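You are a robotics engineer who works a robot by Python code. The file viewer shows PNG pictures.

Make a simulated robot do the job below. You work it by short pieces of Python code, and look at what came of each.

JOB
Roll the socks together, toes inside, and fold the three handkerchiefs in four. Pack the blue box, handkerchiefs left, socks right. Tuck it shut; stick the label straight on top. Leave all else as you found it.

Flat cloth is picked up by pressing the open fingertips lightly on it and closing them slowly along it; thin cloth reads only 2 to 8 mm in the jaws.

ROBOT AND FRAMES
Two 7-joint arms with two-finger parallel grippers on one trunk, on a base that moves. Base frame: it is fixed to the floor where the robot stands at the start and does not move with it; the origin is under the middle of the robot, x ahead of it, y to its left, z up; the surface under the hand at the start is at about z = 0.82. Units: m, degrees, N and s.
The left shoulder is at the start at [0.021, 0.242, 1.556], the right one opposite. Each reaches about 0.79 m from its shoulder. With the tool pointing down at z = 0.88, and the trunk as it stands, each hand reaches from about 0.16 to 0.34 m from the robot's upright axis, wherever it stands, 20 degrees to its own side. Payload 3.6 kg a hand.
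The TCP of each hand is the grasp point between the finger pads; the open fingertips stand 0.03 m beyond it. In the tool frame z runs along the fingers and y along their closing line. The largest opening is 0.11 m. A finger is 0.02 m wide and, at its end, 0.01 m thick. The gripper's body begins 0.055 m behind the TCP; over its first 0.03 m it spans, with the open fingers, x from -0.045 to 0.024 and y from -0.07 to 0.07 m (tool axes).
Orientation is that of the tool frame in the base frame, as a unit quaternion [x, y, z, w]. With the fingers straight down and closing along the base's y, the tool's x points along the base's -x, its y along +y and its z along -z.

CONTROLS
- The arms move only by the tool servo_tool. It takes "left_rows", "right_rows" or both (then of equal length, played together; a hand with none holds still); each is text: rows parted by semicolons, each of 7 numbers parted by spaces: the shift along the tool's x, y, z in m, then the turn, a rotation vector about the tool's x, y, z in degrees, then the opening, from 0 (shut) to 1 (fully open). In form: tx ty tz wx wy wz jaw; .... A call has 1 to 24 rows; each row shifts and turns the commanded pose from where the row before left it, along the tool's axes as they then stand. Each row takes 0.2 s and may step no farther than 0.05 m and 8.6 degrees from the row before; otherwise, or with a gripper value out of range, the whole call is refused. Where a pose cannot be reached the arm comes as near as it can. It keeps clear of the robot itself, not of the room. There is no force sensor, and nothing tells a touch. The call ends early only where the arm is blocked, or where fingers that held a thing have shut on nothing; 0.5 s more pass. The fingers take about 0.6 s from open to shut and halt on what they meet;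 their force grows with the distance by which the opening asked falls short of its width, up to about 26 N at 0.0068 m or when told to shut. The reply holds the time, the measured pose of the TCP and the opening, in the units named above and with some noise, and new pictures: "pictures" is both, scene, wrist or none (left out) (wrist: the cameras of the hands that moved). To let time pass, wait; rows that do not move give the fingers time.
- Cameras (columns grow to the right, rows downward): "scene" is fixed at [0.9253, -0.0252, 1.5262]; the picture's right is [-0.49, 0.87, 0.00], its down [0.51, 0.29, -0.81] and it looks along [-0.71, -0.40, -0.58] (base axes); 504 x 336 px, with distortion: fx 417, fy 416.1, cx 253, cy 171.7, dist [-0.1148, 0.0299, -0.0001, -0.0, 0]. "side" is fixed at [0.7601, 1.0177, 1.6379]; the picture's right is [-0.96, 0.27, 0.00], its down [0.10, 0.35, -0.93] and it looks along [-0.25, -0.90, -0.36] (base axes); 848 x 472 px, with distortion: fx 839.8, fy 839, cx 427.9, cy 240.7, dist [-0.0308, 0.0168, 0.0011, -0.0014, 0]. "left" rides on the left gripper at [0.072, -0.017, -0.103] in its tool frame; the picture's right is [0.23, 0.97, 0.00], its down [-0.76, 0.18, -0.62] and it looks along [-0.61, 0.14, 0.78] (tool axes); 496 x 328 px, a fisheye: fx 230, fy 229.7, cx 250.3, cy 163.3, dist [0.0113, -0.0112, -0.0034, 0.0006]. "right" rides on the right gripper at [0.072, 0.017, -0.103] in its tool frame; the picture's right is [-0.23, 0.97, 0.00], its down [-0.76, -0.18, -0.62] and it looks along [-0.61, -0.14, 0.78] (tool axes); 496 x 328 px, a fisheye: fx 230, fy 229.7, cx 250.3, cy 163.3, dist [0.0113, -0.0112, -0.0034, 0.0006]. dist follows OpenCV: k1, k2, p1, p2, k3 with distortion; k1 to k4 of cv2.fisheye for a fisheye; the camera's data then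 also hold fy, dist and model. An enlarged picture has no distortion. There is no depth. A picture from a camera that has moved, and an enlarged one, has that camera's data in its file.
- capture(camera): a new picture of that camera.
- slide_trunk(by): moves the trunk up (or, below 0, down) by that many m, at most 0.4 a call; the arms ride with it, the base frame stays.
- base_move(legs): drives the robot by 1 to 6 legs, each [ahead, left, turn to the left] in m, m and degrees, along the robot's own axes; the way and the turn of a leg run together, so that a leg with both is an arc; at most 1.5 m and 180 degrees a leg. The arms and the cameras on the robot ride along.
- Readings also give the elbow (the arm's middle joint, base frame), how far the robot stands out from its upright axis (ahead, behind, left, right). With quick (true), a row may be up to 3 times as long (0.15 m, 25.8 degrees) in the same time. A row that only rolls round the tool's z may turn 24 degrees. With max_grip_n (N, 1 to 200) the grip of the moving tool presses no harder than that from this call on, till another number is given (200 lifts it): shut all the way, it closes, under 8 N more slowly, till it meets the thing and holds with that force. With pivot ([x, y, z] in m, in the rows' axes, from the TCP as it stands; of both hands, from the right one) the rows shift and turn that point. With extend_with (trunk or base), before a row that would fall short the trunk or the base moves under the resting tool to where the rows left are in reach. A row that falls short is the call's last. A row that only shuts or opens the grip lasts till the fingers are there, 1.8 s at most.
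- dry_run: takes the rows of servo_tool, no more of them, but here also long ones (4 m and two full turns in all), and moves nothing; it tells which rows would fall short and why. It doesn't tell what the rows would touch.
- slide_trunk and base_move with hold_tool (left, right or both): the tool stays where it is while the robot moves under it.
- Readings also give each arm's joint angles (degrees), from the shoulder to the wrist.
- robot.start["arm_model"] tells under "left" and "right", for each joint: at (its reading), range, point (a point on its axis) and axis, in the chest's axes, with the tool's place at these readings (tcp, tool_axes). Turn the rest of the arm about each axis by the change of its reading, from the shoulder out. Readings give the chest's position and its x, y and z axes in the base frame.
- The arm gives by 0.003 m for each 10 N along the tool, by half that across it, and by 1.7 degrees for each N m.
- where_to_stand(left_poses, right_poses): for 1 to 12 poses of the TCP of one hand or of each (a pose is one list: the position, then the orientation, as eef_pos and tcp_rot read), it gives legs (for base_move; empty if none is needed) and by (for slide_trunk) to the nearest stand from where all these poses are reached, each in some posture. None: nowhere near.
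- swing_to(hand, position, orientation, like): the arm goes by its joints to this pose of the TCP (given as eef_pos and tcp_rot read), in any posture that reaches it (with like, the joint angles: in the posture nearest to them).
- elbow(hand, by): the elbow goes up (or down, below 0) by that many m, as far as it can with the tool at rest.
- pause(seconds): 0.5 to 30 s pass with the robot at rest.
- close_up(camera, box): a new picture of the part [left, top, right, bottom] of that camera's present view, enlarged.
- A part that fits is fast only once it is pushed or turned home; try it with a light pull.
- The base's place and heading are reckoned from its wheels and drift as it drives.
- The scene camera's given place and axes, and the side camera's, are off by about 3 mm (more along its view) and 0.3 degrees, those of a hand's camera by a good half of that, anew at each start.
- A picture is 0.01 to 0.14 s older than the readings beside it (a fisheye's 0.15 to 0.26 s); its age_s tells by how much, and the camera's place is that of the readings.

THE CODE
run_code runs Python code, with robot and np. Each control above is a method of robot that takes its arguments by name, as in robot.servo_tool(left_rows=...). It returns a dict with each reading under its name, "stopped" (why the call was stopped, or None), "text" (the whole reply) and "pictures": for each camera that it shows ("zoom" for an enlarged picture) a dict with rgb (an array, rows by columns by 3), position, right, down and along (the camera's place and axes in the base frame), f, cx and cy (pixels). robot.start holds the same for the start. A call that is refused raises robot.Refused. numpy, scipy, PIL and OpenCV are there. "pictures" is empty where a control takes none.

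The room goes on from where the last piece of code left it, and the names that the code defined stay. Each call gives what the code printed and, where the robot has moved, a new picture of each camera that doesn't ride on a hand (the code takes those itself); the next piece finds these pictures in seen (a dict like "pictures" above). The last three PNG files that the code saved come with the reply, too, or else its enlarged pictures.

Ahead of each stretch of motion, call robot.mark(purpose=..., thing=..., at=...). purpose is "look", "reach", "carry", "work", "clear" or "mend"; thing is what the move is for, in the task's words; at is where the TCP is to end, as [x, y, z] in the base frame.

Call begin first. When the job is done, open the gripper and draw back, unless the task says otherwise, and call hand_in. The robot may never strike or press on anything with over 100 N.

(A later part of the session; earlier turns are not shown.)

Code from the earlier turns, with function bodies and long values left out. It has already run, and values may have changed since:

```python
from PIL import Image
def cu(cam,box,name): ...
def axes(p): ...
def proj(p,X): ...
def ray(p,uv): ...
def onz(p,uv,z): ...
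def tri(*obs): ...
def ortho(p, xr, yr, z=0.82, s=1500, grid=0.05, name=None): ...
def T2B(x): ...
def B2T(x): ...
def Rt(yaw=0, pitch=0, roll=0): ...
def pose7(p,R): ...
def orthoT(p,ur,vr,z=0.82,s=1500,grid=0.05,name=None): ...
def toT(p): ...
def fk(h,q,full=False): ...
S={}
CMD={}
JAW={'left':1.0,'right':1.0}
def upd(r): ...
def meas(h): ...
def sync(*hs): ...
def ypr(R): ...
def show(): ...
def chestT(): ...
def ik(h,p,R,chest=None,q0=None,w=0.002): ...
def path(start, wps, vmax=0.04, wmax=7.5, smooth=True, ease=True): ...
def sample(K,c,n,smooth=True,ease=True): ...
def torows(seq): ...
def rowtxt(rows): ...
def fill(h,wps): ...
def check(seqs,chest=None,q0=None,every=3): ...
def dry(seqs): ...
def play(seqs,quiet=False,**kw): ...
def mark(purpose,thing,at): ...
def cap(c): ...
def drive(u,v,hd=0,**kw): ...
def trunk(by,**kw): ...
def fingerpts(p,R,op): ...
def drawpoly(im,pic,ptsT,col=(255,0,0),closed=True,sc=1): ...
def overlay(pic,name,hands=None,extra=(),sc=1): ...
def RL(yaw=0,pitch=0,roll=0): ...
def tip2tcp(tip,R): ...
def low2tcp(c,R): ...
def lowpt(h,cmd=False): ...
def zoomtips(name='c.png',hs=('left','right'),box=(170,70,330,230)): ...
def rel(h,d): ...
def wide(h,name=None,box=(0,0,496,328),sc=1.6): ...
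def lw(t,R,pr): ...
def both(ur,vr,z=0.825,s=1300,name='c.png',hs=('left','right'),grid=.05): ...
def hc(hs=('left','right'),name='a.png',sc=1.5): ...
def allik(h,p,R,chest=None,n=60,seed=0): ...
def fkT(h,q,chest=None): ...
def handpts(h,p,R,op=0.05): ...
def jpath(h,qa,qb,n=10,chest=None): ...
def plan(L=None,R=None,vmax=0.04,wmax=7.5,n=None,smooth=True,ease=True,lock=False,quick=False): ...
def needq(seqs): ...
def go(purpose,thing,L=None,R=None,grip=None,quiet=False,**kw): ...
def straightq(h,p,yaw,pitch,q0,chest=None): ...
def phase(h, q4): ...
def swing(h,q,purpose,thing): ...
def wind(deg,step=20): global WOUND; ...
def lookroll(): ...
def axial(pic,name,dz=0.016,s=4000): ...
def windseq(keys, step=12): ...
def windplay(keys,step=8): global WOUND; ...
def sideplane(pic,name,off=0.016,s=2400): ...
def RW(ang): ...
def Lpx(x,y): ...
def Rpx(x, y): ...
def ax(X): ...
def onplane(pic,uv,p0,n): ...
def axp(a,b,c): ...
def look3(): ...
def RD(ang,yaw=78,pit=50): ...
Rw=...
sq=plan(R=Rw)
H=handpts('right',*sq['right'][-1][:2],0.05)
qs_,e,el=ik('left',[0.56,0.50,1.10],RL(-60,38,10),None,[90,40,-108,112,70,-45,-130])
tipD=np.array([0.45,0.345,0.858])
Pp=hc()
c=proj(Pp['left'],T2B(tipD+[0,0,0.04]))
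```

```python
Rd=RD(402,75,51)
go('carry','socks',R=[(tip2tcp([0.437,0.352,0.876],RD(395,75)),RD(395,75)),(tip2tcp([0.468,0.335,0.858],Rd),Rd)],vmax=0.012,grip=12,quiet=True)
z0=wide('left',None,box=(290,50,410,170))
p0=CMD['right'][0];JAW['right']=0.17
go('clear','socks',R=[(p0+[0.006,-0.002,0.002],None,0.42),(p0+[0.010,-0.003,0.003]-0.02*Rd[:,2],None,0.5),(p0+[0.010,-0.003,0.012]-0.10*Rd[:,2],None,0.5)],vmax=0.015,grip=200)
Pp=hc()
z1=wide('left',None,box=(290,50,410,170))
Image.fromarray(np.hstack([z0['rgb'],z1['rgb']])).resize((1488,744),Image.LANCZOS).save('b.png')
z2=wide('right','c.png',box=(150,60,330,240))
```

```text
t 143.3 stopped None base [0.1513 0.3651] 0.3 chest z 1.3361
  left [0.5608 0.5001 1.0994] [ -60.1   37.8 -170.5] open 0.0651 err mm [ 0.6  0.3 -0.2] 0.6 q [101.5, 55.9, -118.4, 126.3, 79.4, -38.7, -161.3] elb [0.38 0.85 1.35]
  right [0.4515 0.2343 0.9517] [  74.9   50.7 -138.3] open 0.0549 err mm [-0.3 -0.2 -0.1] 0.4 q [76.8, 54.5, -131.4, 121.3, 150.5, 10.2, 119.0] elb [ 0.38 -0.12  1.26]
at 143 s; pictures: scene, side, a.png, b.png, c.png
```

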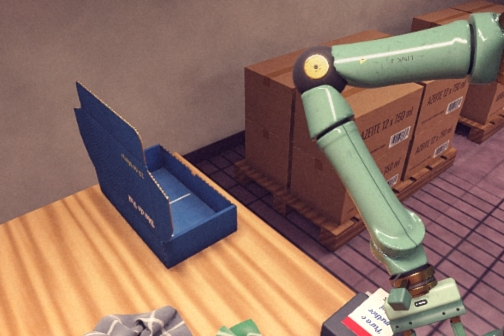

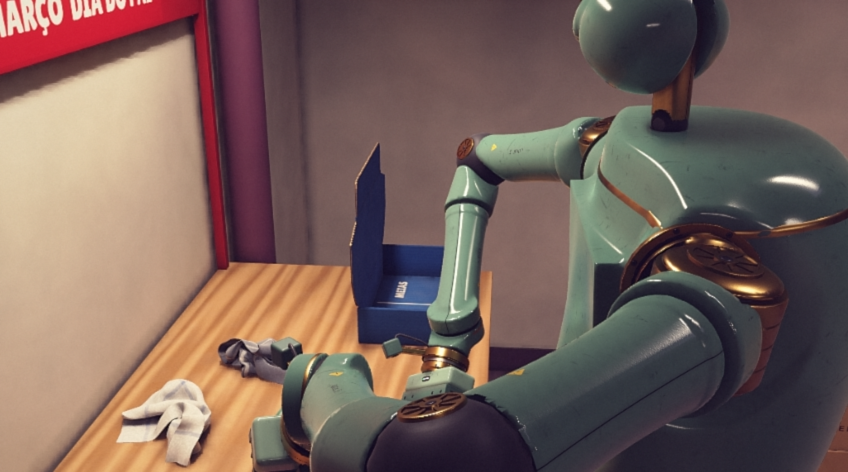

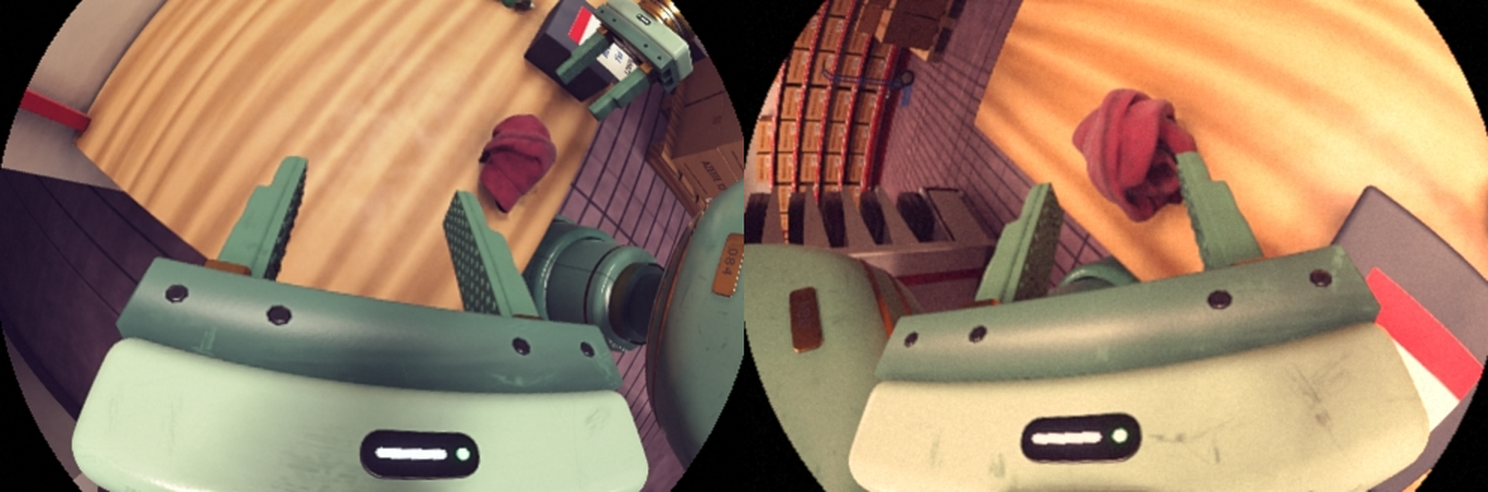

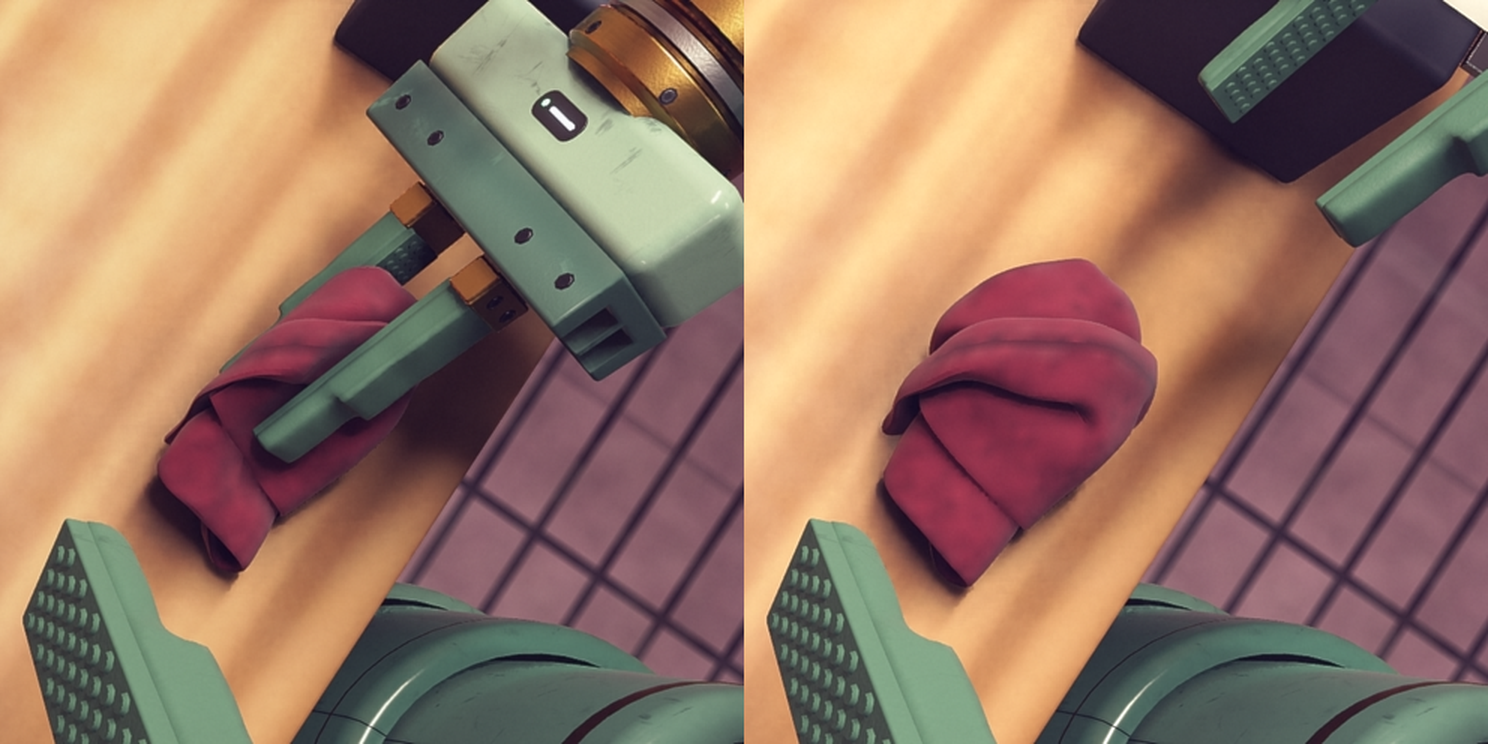

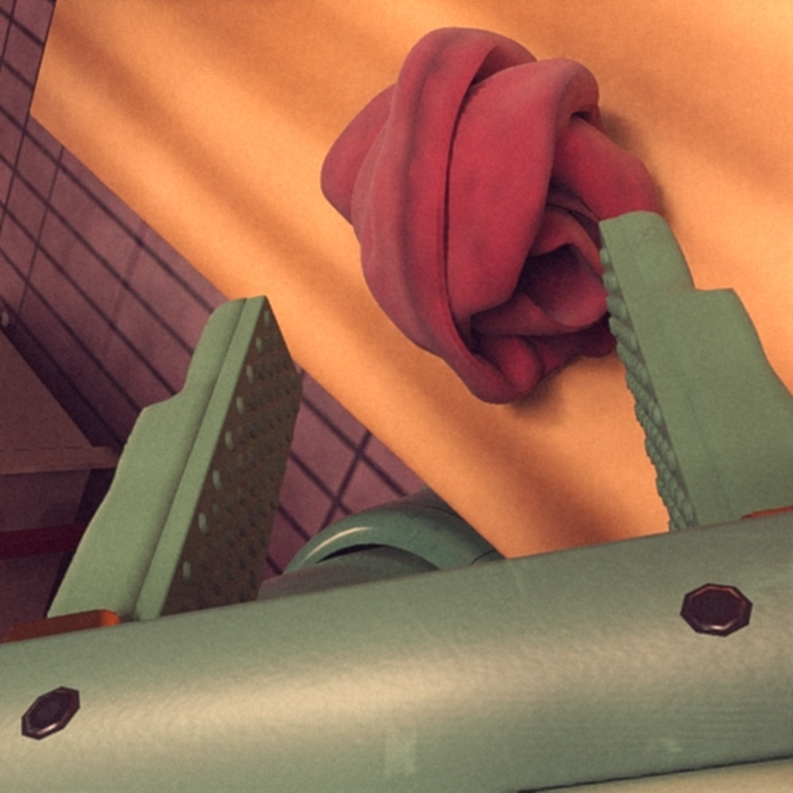

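```python
Wl=wide('left');Wr=wide('right')
a=orthoT(Wl,(0.36,0.56),(0.22,0.44),z=0.85,s=2500,grid=.02);b=orthoT(Wr,(0.36,0.56),(0.22,0.44),z=0.85,s=2500,grid=.02)
Image.fromarray(np.hstack([a,b])).save('c.png')
Lw=[([0.55,0.52,1.10],RL(-52,29,-85)),([0.53,0.545,1.08],Rt(-45,20),0.5)]
Rw=[([0.46,0.19,1.01],Rt(65,38,130)),([0.50,0.115,1.02],Rt(45,20),0.3)]
sq=plan(L=Lw,R=Rw,quick=True);qq=check(sq,every=6);dry(sq)
```

```text
left 0 [0.56 0.5  1.1 ] [ 101.   56. -118.  126.   78.  -38. -161.] 0.0002 [0.39 0.85 1.35]
left 6 [0.556 0.509 1.1  ] [  98.   57. -114.  129.   76.  -48. -105.] 0.0001 [0.38 0.85 1.34]
left 12 [0.55 0.52 1.1 ] [  98.   57. -111.  129.   84.  -57.  -53.] 0.0 [0.38 0.85 1.34]
left 18 [0.541 0.532 1.093] [  98.   57. -111.  131.   83.  -64.    6.] 0.0 [0.38 0.85 1.34]
left 24 [0.53  0.545 1.08 ] [  97.   57. -111.  131.   87.  -68.   53.] 0.0 [0.38 0.85 1.34]
left worst 0.0002
right 0 [0.452 0.234 0.952] [  76.   55. -131.  121.  150.   10.  119.] 0.0002 [ 0.38 -0.12  1.26]
right 6 [0.455 0.211 0.993] [  95.   54. -145.  129.  162.   15.   65.] 0.0163 [ 0.39 -0.12  1.32]
right 12 [0.462 0.182 1.012] [  97.   60. -145.  133.  162.   25.    4.] 0.0462 [ 0.36 -0.14  1.32]
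right 18 [0.478 0.149 1.018] [  97.   61. -145.  135.  162.   37.  -58.] 0.0839 [ 0.36 -0.15  1.32]
right 24 [0.5   0.115 1.02 ] [  97.   62. -145.  139.  162.   57. -120.] 0.0846 [ 0.35 -0.15  1.32]
right worst 0.0879
DRY: right hand would fall short: row 5, 6, 7, 8, 9, 10, 11, 12, 13, 14, 15, 16, 17, 18, 19, 20, 21, 22, 23, 24 (row 5: joint 3, 5 at its end (1 is at the shoulder); short by 0.003 m and 2.0 degrees; another posture of the arm reaches the last pose; with extend_with the robot looks for a place from which the rows are in reach)
at 143 s; pictures: scene, side, c.png
```

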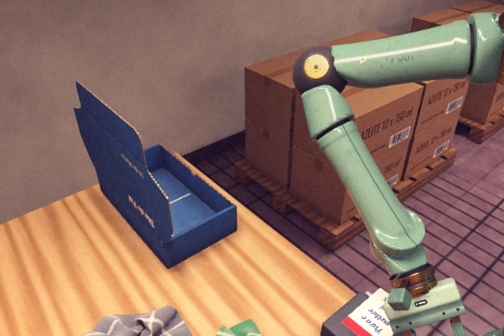

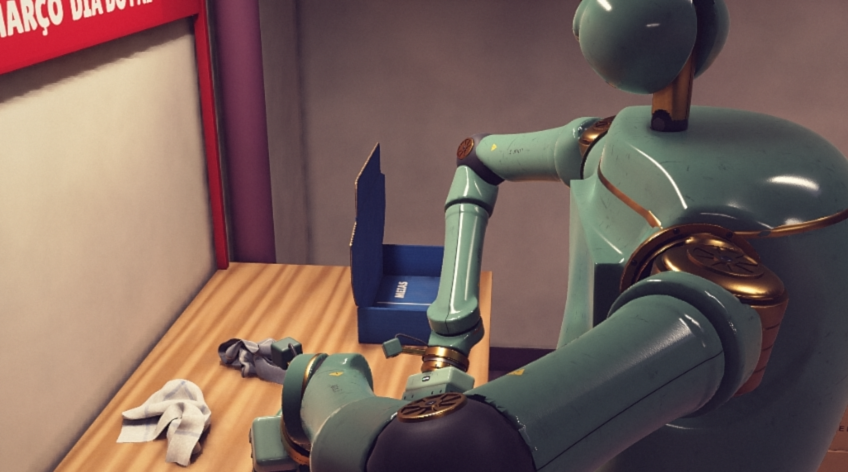

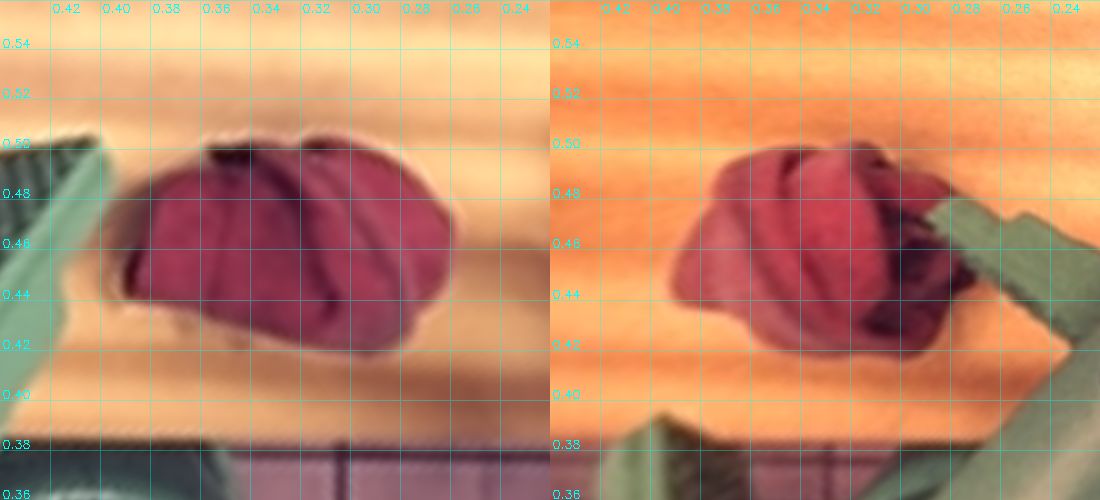

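```python
qr_,e,el=ik('right',[0.52,0.115,1.05],Rt(45,22),None,[75,55,-100,120,100,-70,30]);print(qr_,e,el)
jpath('right',S['right_joint angles'],qr_,8)
```

```text
[ 77.5626  71.291  -96.9966 130.5085  82.7165 -65.9602  37.5381] 4.479308232364065e-05 [ 0.3126 -0.1674  1.2989]
[  77.   54. -131.  121.  150.   10.  119.] [0.451 0.235 0.952] [  75.    50.8 -138.2] minz 0.909 minu 0.369 elb [ 0.38 -0.12  1.26]
[  77.   57. -127.  122.  142.    1.  109.] [0.448 0.248 0.982] [  81.1   55.7 -158.9] minz 0.947 minu 0.362 elb [ 0.37 -0.13  1.27]
[  77.   59. -123.  124.  134.   -9.   99.] [0.442 0.252 1.004] [ 87.   57.5 179.4] minz 0.979 minu 0.367 elb [ 0.36 -0.13  1.27]
[  77.   61. -118.  125.  125.  -18.   88.] [0.438 0.247 1.018] [ 91.9  55.9 156.9] minz 0.983 minu 0.366 elb [ 0.35 -0.14  1.28]
[  77.   63. -114.  126.  117.  -28.   78.] [0.438 0.234 1.025] [ 95.1  51.3 133.8] minz 0.981 minu 0.367 elb [ 0.35 -0.15  1.28]
[  77.   65. -110.  127.  108.  -37.   68.] [0.446 0.214 1.027] [ 95.3  44.1 109.6] minz 0.98 minu 0.355 elb [ 0.34 -0.15  1.28]
[  77.   67. -106.  128.  100.  -47.   58.] [0.463 0.187 1.029] [90.4 35.2 82.6] minz 0.984 minu 0.359 elb [ 0.33 -0.16  1.29]
[  77.   69. -101.  129.   91.  -56.   48.] [0.488 0.153 1.035] [75.8 26.5 48.3] minz 0.994 minu 0.369 elb [ 0.32 -0.16  1.29]
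[ 78.  71. -97. 131.  83. -66.  38.] [0.52  0.115 1.05 ] [45. 22.  0.] minz 1.018 minu 0.394 elb [ 0.31 -0.17  1.3 ]
at 143 s; pictures: none, as the robot has not moved
```

```python
swing('right',qr_,'reach','green handkerchief')
mark('reach','green handkerchief',[0.52,-0.15,1.05])
drive(0.158,0.10)
Pp=hc()
zg=cu('side',[260,370,400,470],'b.png')
W=both((0.48,0.80),(-0.18,0.16),z=0.826,s=1800)
```

```text
t 145.4 stopped None base [0.1513 0.3651] 0.3 chest z 1.3361
  left [0.5607 0.4999 1.0994] [ -60.1   37.8 -170.5] open 0.0651 err mm [ 0.6  0.2 -0.2] 0.6 q [101.5, 55.9, -118.4, 126.3, 79.4, -38.7, -161.3] elb [0.38 0.85 1.35]
  right [0.5203 0.1148 1.0503] [44.1 22.  -1.1] open 0.0549 err mm [ 0.4 -0.2  0.3] 0.4 q [75.5, 71.3, -94.5, 130.7, 82.7, -67.1, 37.7] elb [ 0.31 -0.17  1.3 ]
t 148.1 stopped None base [0.1557 0.087 ] -0.5 chest z 1.3362
  left [0.5662 0.2277 1.0995] [ -60.5   37.8 -170.5] open 0.0651 err mm [0. 0. 0.] 0.0 q [101.5, 55.9, -118.4, 126.3, 79.4, -38.7, -161.3] elb [0.39 0.57 1.35]
  right [ 0.5227 -0.1569  1.0503] [44.1 21.9 -0.5] open 0.0549 err mm [0. 0. 0.] 0.0 q [75.5, 71.2, -94.6, 130.7, 82.7, -67.1, 38.0] elb [ 0.31 -0.44  1.29]
at 148 s; pictures: scene, side, a.png, b.png, c.png
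```

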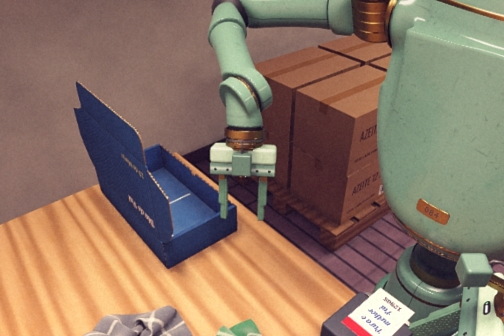

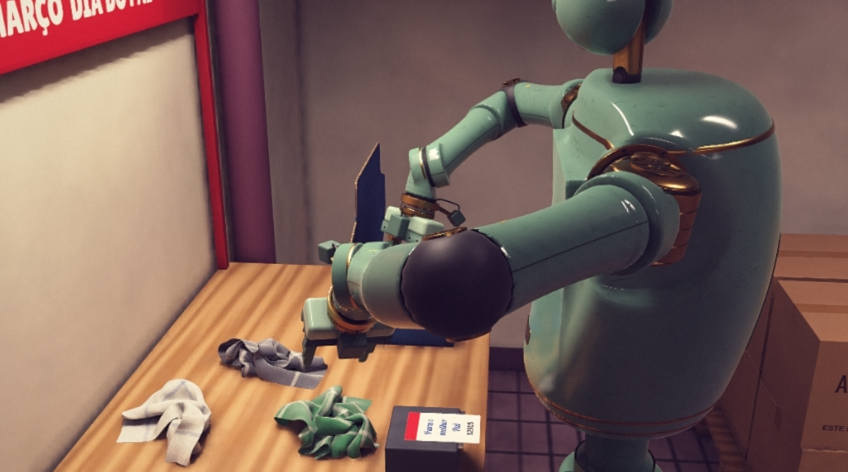

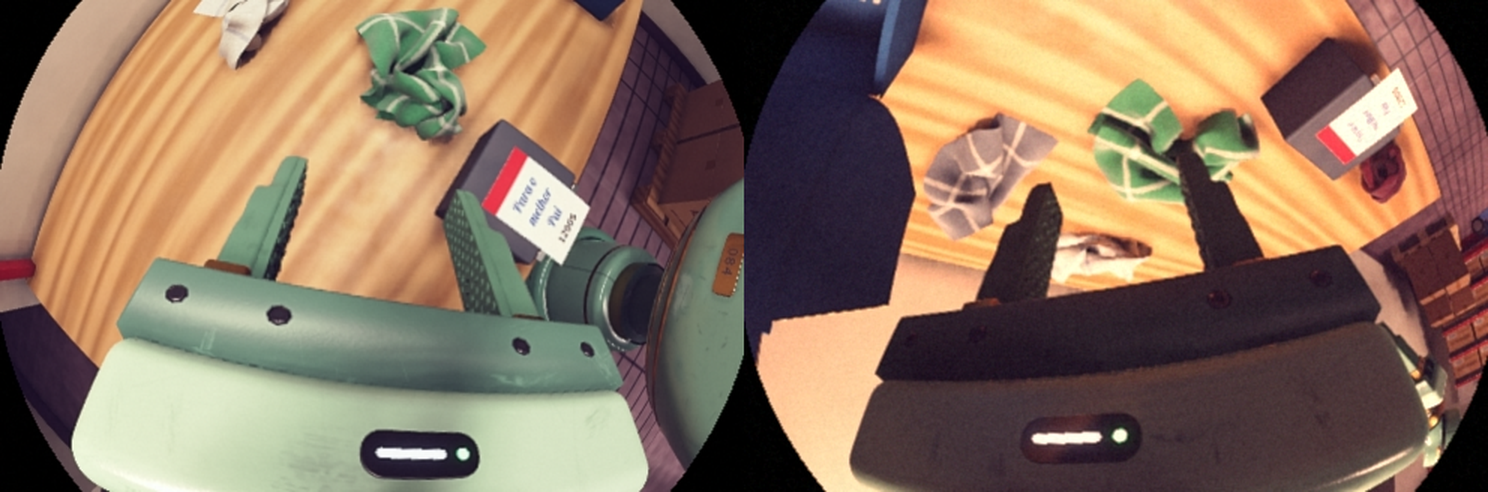

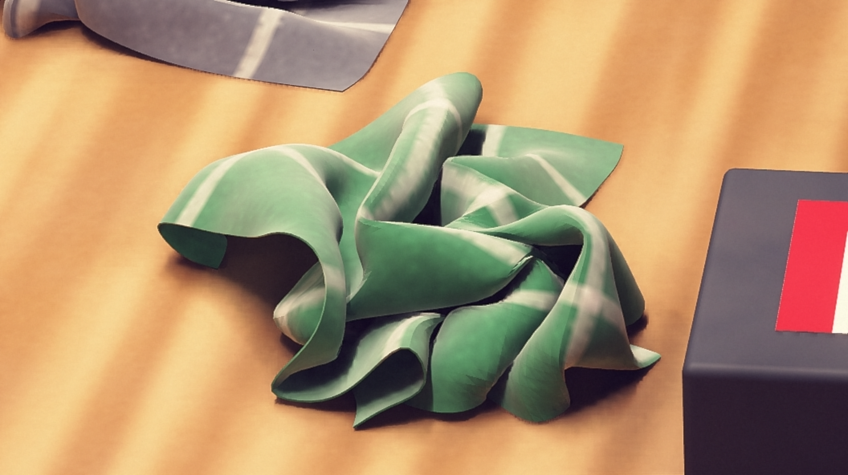

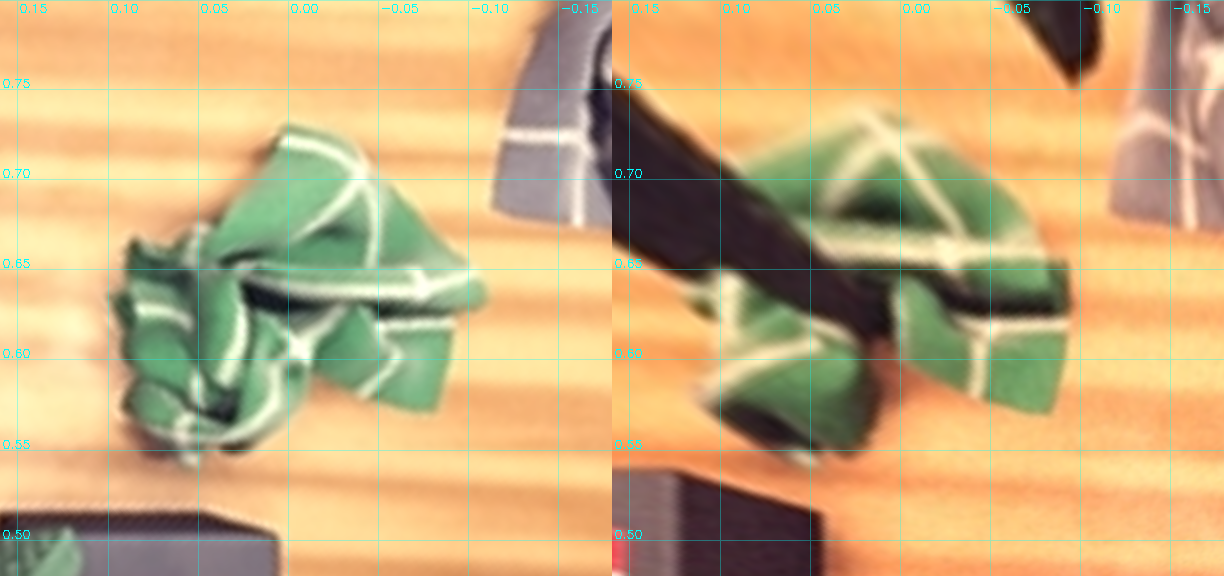

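```python
zg2=cu('side',[325,415,395,468],'a.png')
zg3=wide('left','b.png',box=(235,25,325,105))
zg4=wide('right','c.png',box=(265,50,355,130))
```

```text
at 148 s; pictures: a.png, b.png, c.png
```

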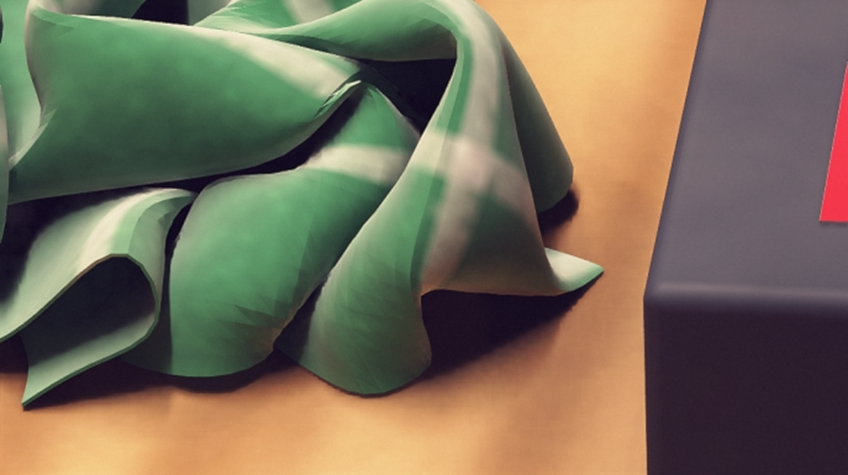

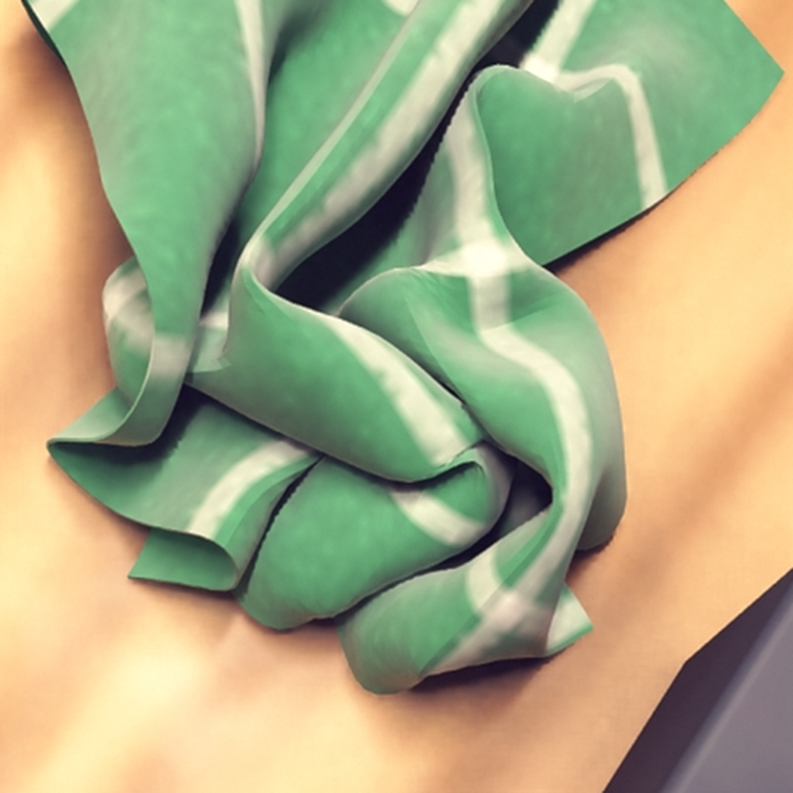

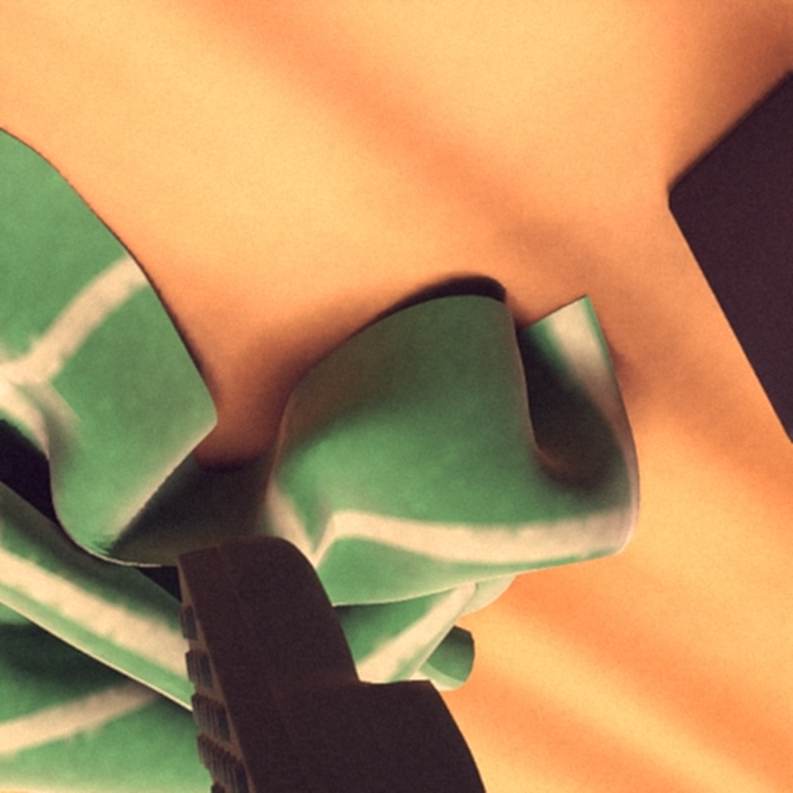

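```python
zc1=wide('right',None,box=(215,35,315,135))
Rg=Rt(32,30)
c1=np.array([0.570,-0.083,0.8225])+0.024*np.array([np.cos(np.radians(32)),np.sin(np.radians(32)),0])
go('reach','green handkerchief',R=[(low2tcp(c1+[-0.012,-0.008,0.045],Rg),Rg,0.28)])
zc1=wide('right',None,box=(190,40,330,200))
im=orthoT(zc1,(0.55,0.65),(-0.12,-0.02),z=0.8245,s=6000,grid=.01,name='b.png')
Image.fromarray(zc1['rgb']).save('a.png')
```

```text
t 149.9 stopped None base [0.1557 0.087 ] -0.5 chest z 1.3362
  left [0.5662 0.2271 1.0996] [ -60.5   37.8 -170.4] open 0.0651 err mm [-0.  -0.5  0.1] 0.2 q [101.5, 55.9, -118.4, 126.3, 79.4, -38.7, -161.3] elb [0.39 0.57 1.35]
  right [ 0.5721 -0.0823  0.898 ] [32.4 30.1  0.4] open 0.0299 err mm [-0.1 -0.2  0. ] 0.2 q [52.3, 47.7, -92.7, 106.9, 43.1, -53.1, 62.0] elb [ 0.37 -0.36  1.19]
at 150 s; pictures: scene, side, b.png, a.png
```

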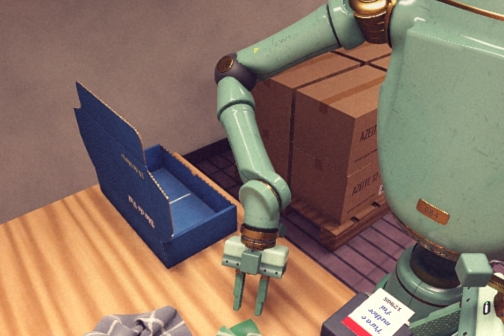

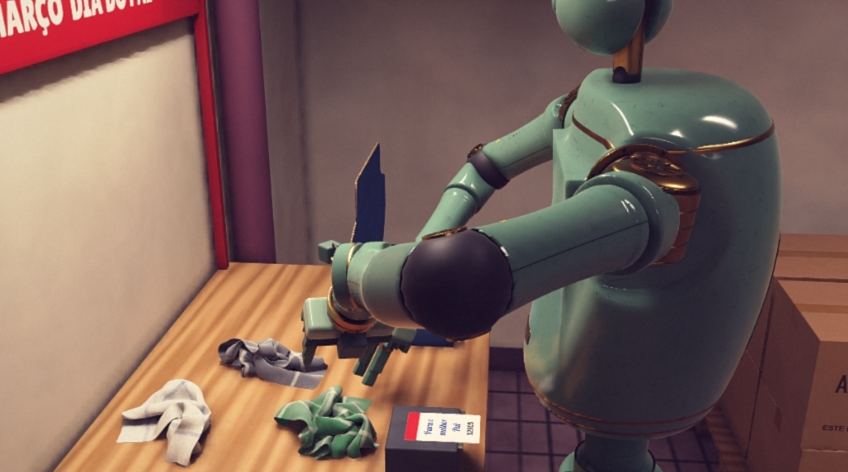

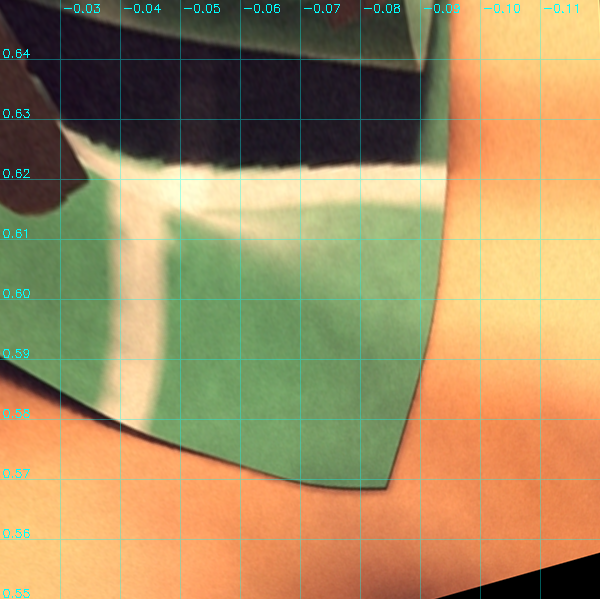

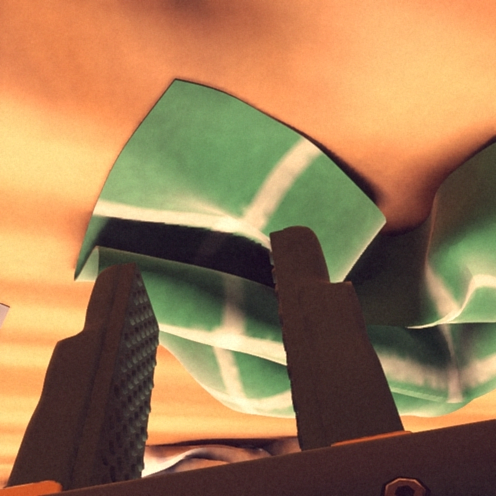

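```python
go('reach','green handkerchief',R=[(low2tcp([0.589,-0.0715,0.8225],Rg),Rg,0.28)],vmax=0.016,quiet=True)
print(lowpt('right'),meas('right')[0]-CMD['right'][0])
dz=meas('right')[0][2]-CMD['right'][0][2]
ex=max(0,0.002-dz)
go('work','green handkerchief',R=[(rel('right',[0,0,-ex]),None,0.24),(None,None,0.12),(None,None,0.0)],n=6,ease=False)
print(lowpt('right'))
Z=zoomtips('b.png',hs=('right',))
```

```text
[ 0.5893 -0.071   0.8251] [0.0002 0.0004 0.0026]
t 153.7 stopped None base [0.1557 0.087 ] -0.5 chest z 1.3364
  left [0.5659 0.2275 1.0996] [ -60.5   37.8 -170.4] open 0.0651 err mm [-0.2 -0.2  0.1] 0.2 q [101.5, 55.9, -118.4, 126.2, 79.4, -38.6, -161.3] elb [0.39 0.57 1.35]
  right [ 0.583  -0.0744  0.8557] [31.9 30.1 -0.4] open 0.0 err mm [0.1 0.9 2.7] 0.3 q [50.0, 42.2, -94.0, 96.7, 38.9, -46.9, 60.4] elb [ 0.37 -0.34  1.16]
[ 0.5892 -0.0706  0.8252]
at 154 s; pictures: scene, side, b.png
```

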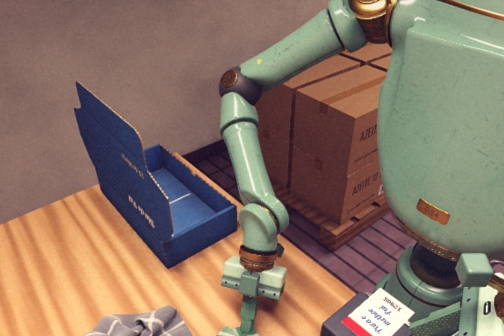

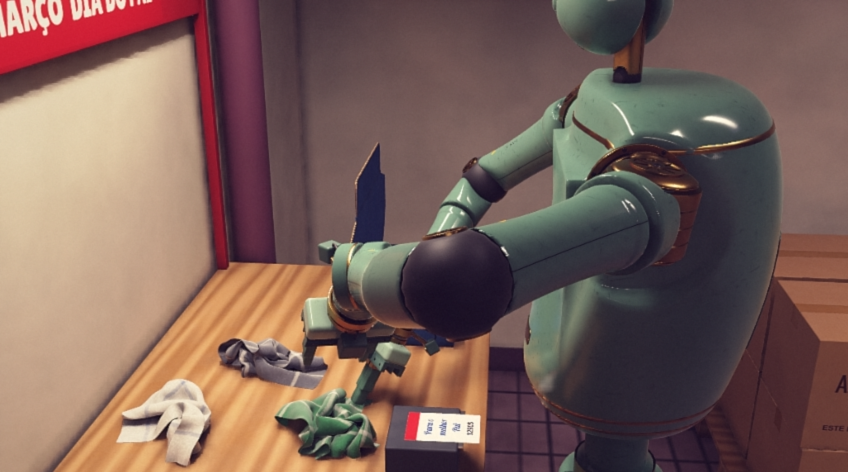

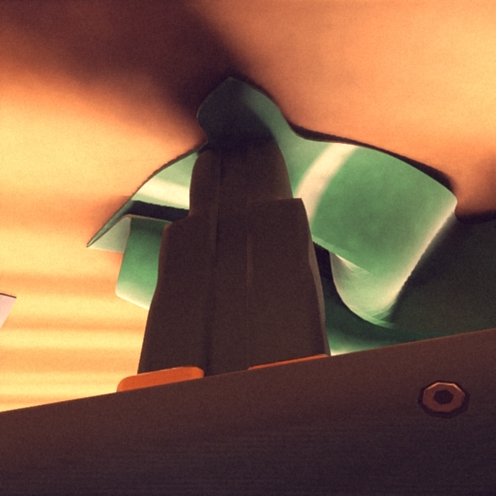

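```python
Rw=[([0.585,-0.06,0.93],Rt(35,34)),([0.595,-0.035,1.10],Rt(48,52)),([0.60,-0.02,1.30],Rt(60,68))]
Lw=[([0.57,0.27,1.09],RL(-66,48,-90)),([0.56,0.28,1.05],Rt(-75,62),0.45)]
sq=plan(L=Lw,R=Rw,quick=True);qq=check(sq,every=6);dry(sq)
```

```text
left 0 [0.566 0.228 1.099] [ 101.   56. -118.  126.   79.  -39. -161.] 0.0 [0.39 0.57 1.35]
left 6 [0.569 0.252 1.097] [ 100.   61. -118.  123.   95.  -33. -141.] 0.0 [0.37 0.59 1.34]
left 12 [0.57  0.269 1.091] [  98.   66. -121.  121.  102.  -24. -111.] 0.0001 [0.35 0.61 1.34]
left 18 [0.567 0.277 1.075] [  90.   67. -116.  115.  137.  -26. -102.] 0.0001 [0.34 0.61 1.32]
left 24 [0.56 0.28 1.05] [ 68.  69. -99. 110. 155. -29. -84.] 0.0002 [0.32 0.61 1.27]
left worst 0.0002
right 0 [ 0.583 -0.075  0.853] [ 50.  42. -94.  96.  39. -46.  60.] 0.0001 [ 0.37 -0.34  1.16]
right 6 [ 0.586 -0.055  0.959] [ 57.  49. -92. 113.  44. -52.  60.] 0.0 [ 0.37 -0.37  1.21]
right 12 [ 0.594 -0.038  1.075] [ 67.  57. -89. 125.  50. -44.  50.] 0.0 [ 0.37 -0.4   1.25]
right 18 [ 0.598 -0.027  1.192] [ 81.  61. -87. 129.  68. -36.  36.] 0.0001 [ 0.36 -0.41  1.3 ]
right 24 [ 0.6  -0.02  1.3 ] [ 93.  63. -83. 127.  95. -33.  16.] 0.0001 [ 0.36 -0.42  1.34]
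right worst 0.0002
DRY: every row is in reach
at 154 s; pictures: scene, side
```

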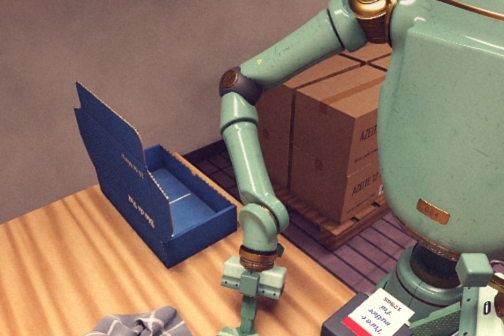

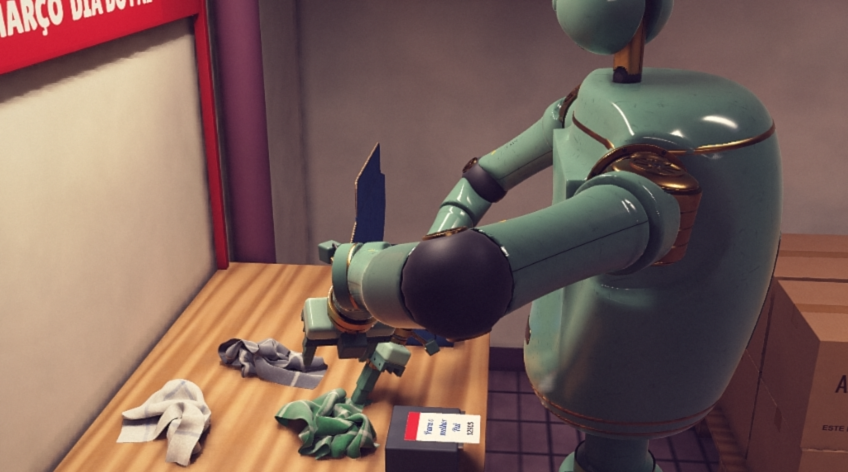

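```python
Lw=[([0.56,0.27,1.07],RL(-55,50,-90)),([0.54,0.29,1.02],Rt(-52,66),0.45)]
sq=plan(L=Lw,R=Rw,quick=True);qq=check({'left':sq['left']},every=6)
go('work','green handkerchief',L=Lw,R=Rw,quick=True)
Pp=hc()
zs1=cu('side',[230,100,450,420],'b.png');zs2=cu('scene',[220,60,440,336],'c.png')
```

```text
left 0 [0.566 0.228 1.099] [ 101.   56. -118.  126.   79.  -39. -161.] 0.0 [0.39 0.57 1.35]
left 6 [0.565 0.25  1.089] [  95.   63. -116.  125.   80.  -30. -128.] 0.0001 [0.36 0.6  1.33]
left 12 [0.561 0.268 1.072] [  80.   69. -106.  127.   63.  -25.  -73.] 0.0001 [0.33 0.61 1.3 ]
left 18 [0.552 0.282 1.049] [  66.   73. -100.  123.   67.   -9.  -44.] 0.0002 [0.3  0.62 1.28]
left 24 [0.54 0.29 1.02] [ 21.  70. -59. 120.  66.  -3. -14.] 0.0002 [0.25 0.62 1.22]
left worst 0.0002
t 159.0 stopped None base [0.1557 0.087 ] -0.5 chest z 1.3364
  left [0.5403 0.2901 1.0204] [-52.   66.    0.2] open 0.0501 err mm [0.3 0.1 0.4] 0.2 q [20.8, 70.5, -58.9, 120.5, 63.9, -3.3, -11.2] elb [0.25 0.62 1.22]
  right [ 0.5999 -0.0205  1.3004] [59.9 68.1 -0.2] open 0.0 err mm [-0.1 -0.5  0.4] 0.3 q [92.5, 62.8, -82.3, 126.9, 94.5, -32.7, 17.0] elb [ 0.36 -0.42  1.34]
at 159 s; pictures: scene, side, a.png, b.png, c.png
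```

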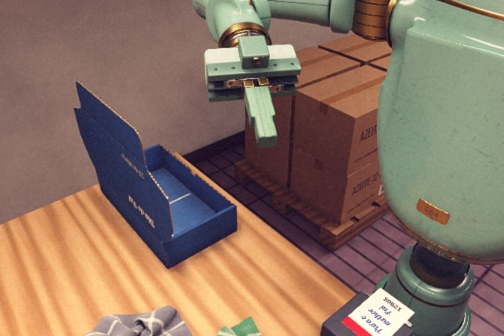

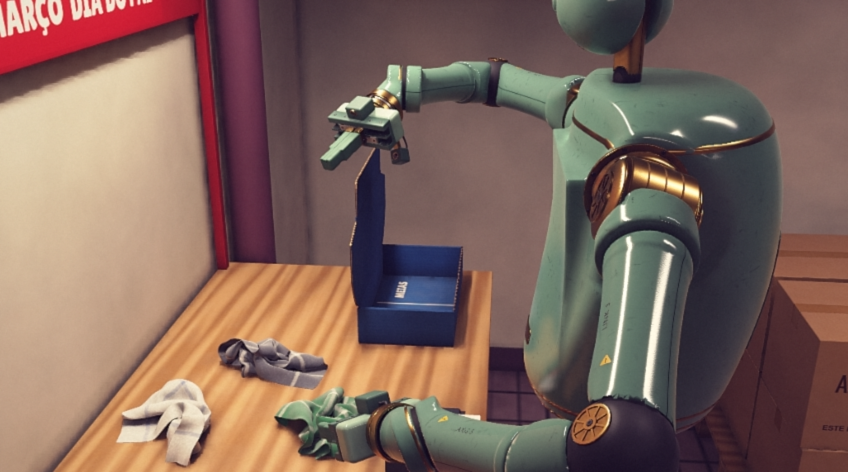

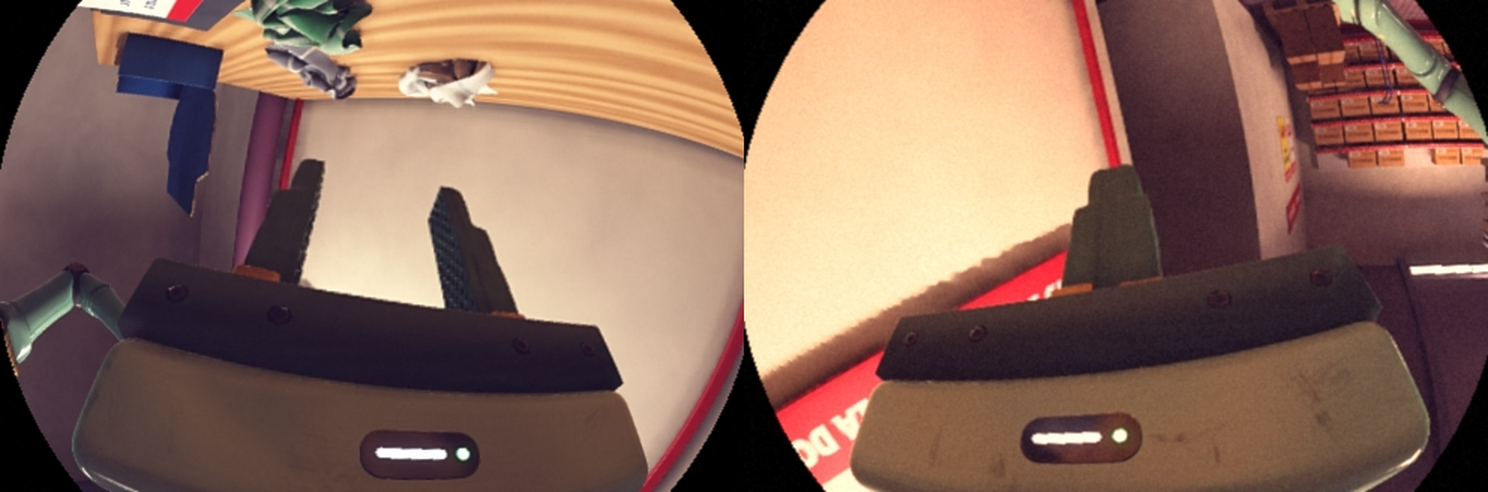

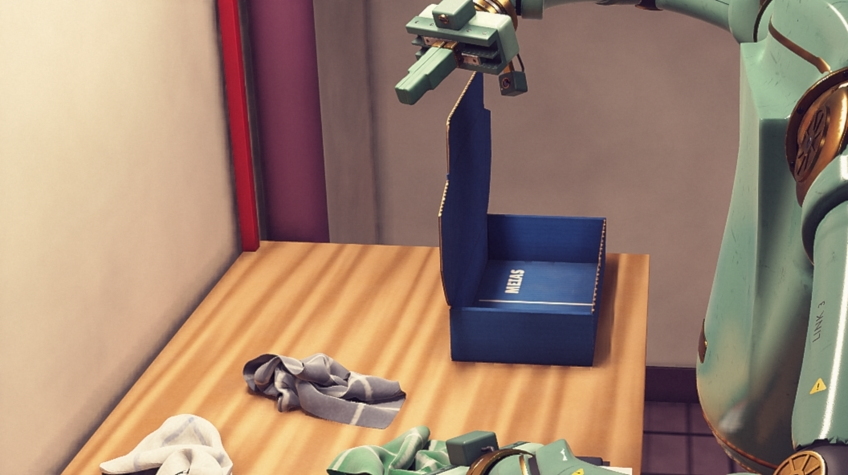

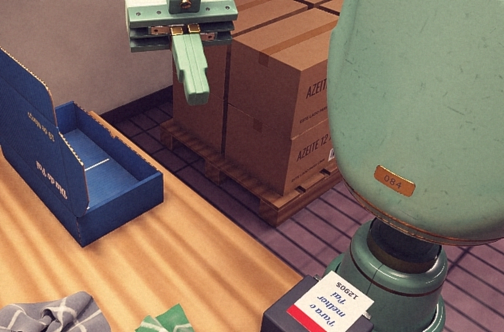

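```python
go('mend','green handkerchief',R=[([0.585,-0.05,1.08],Rt(44,46),0.3),(low2tcp([0.583,-0.075,0.872],Rg),Rg,0.42)],vmax=0.048)
zc1=wide('right',None,box=(190,40,330,200))
im=orthoT(zc1,(0.55,0.65),(-0.12,-0.02),z=0.8245,s=6000,grid=.01,name='b.png')
Image.fromarray(zc1['rgb']).save('a.png')
```

```text
t 161.5 stopped None base [0.1557 0.087 ] -0.5 chest z 1.3362
  left [0.5404 0.29   1.0203] [-52.   65.9   0.3] open 0.0501 err mm [0.4 0.  0.3] 0.3 q [20.9, 70.6, -58.9, 120.5, 63.9, -3.4, -11.2] elb [0.25 0.62 1.22]
  right [ 0.5767 -0.0791  0.9024] [31.9 30.1 -0.4] open 0.0448 err mm [-0.1 -0.3 -0.1] 0.3 q [55.8, 47.0, -96.1, 106.7, 43.3, -52.7, 63.8] elb [ 0.38 -0.36  1.19]
at 161 s; pictures: scene, side, b.png, a.png
```

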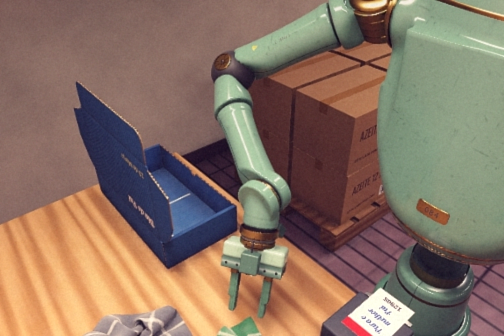

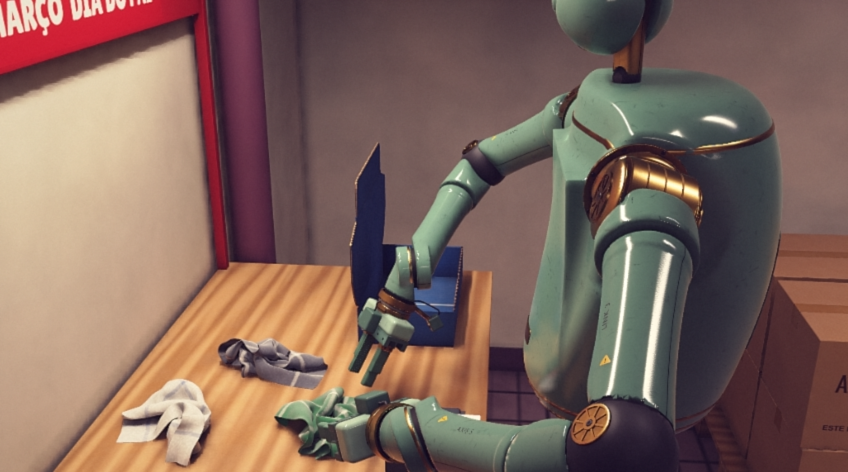

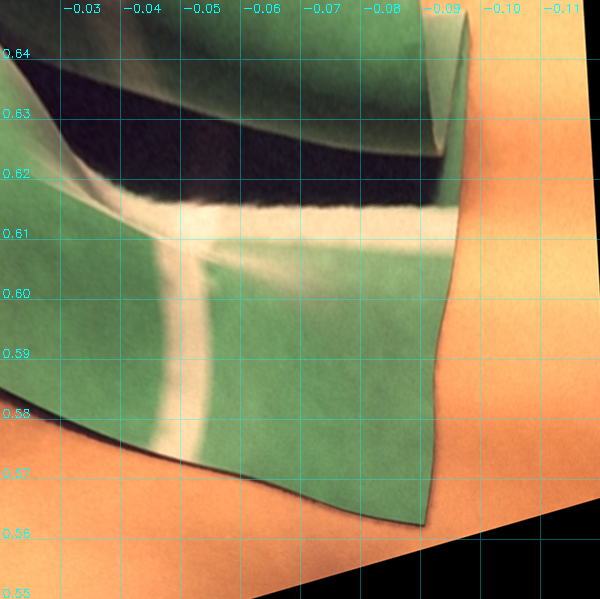

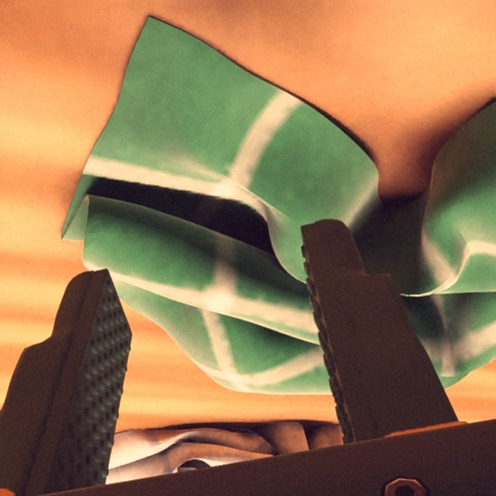

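```python
def pinch(h,c,R,thing,op=0.42,purpose='work',n=8,press=0.002):
    kw=lambda w:{'L' if h=='left' else 'R':w}
    go('reach' if purpose!='mend' else 'mend',thing,**kw([(low2tcp(c,R),R,op)]),vmax=0.016,quiet=True)
    dz=meas(h)[0][2]-CMD[h][0][2];print('touch',lowpt(h),round(dz,4))
    ex=press-dz if dz>0.0007 else 0.003
    go(purpose,thing,**kw([(rel(h,[0,0,-ex]),None,op*0.9),(None,None,op*0.6),(None,None,op*0.3),(None,None,0.0)]),n=n,ease=False)
    print(lowpt(h))
Rg=Rt(35,24)
pinch('right',[0.5925,-0.070,0.823],Rg,'green handkerchief',purpose='mend')
Z=zoomtips('b.png',hs=('right',))
```

```text
touch [ 0.5933 -0.0698  0.825 ] 0.0019
t 166.3 stopped None base [0.1557 0.087 ] -0.5 chest z 1.3365
  left [0.5402 0.2903 1.02  ] [-52.   65.9   0.3] open 0.0501 err mm [ 0.2  0.3 -0. ] 0.3 q [21.0, 70.5, -59.2, 120.4, 63.9, -3.2, -11.4] elb [0.25 0.62 1.22]
  right [ 0.59  -0.072  0.856] [34.7 24.1 -0.4] open 0.002 err mm [0.8 0.2 2. ] 0.2 q [57.8, 39.2, -101.0, 93.5, 51.6, -48.3, 54.6] elb [ 0.4  -0.33  1.18]
[ 0.5934 -0.0698  0.8249]
at 167 s; pictures: scene, side, b.png
```

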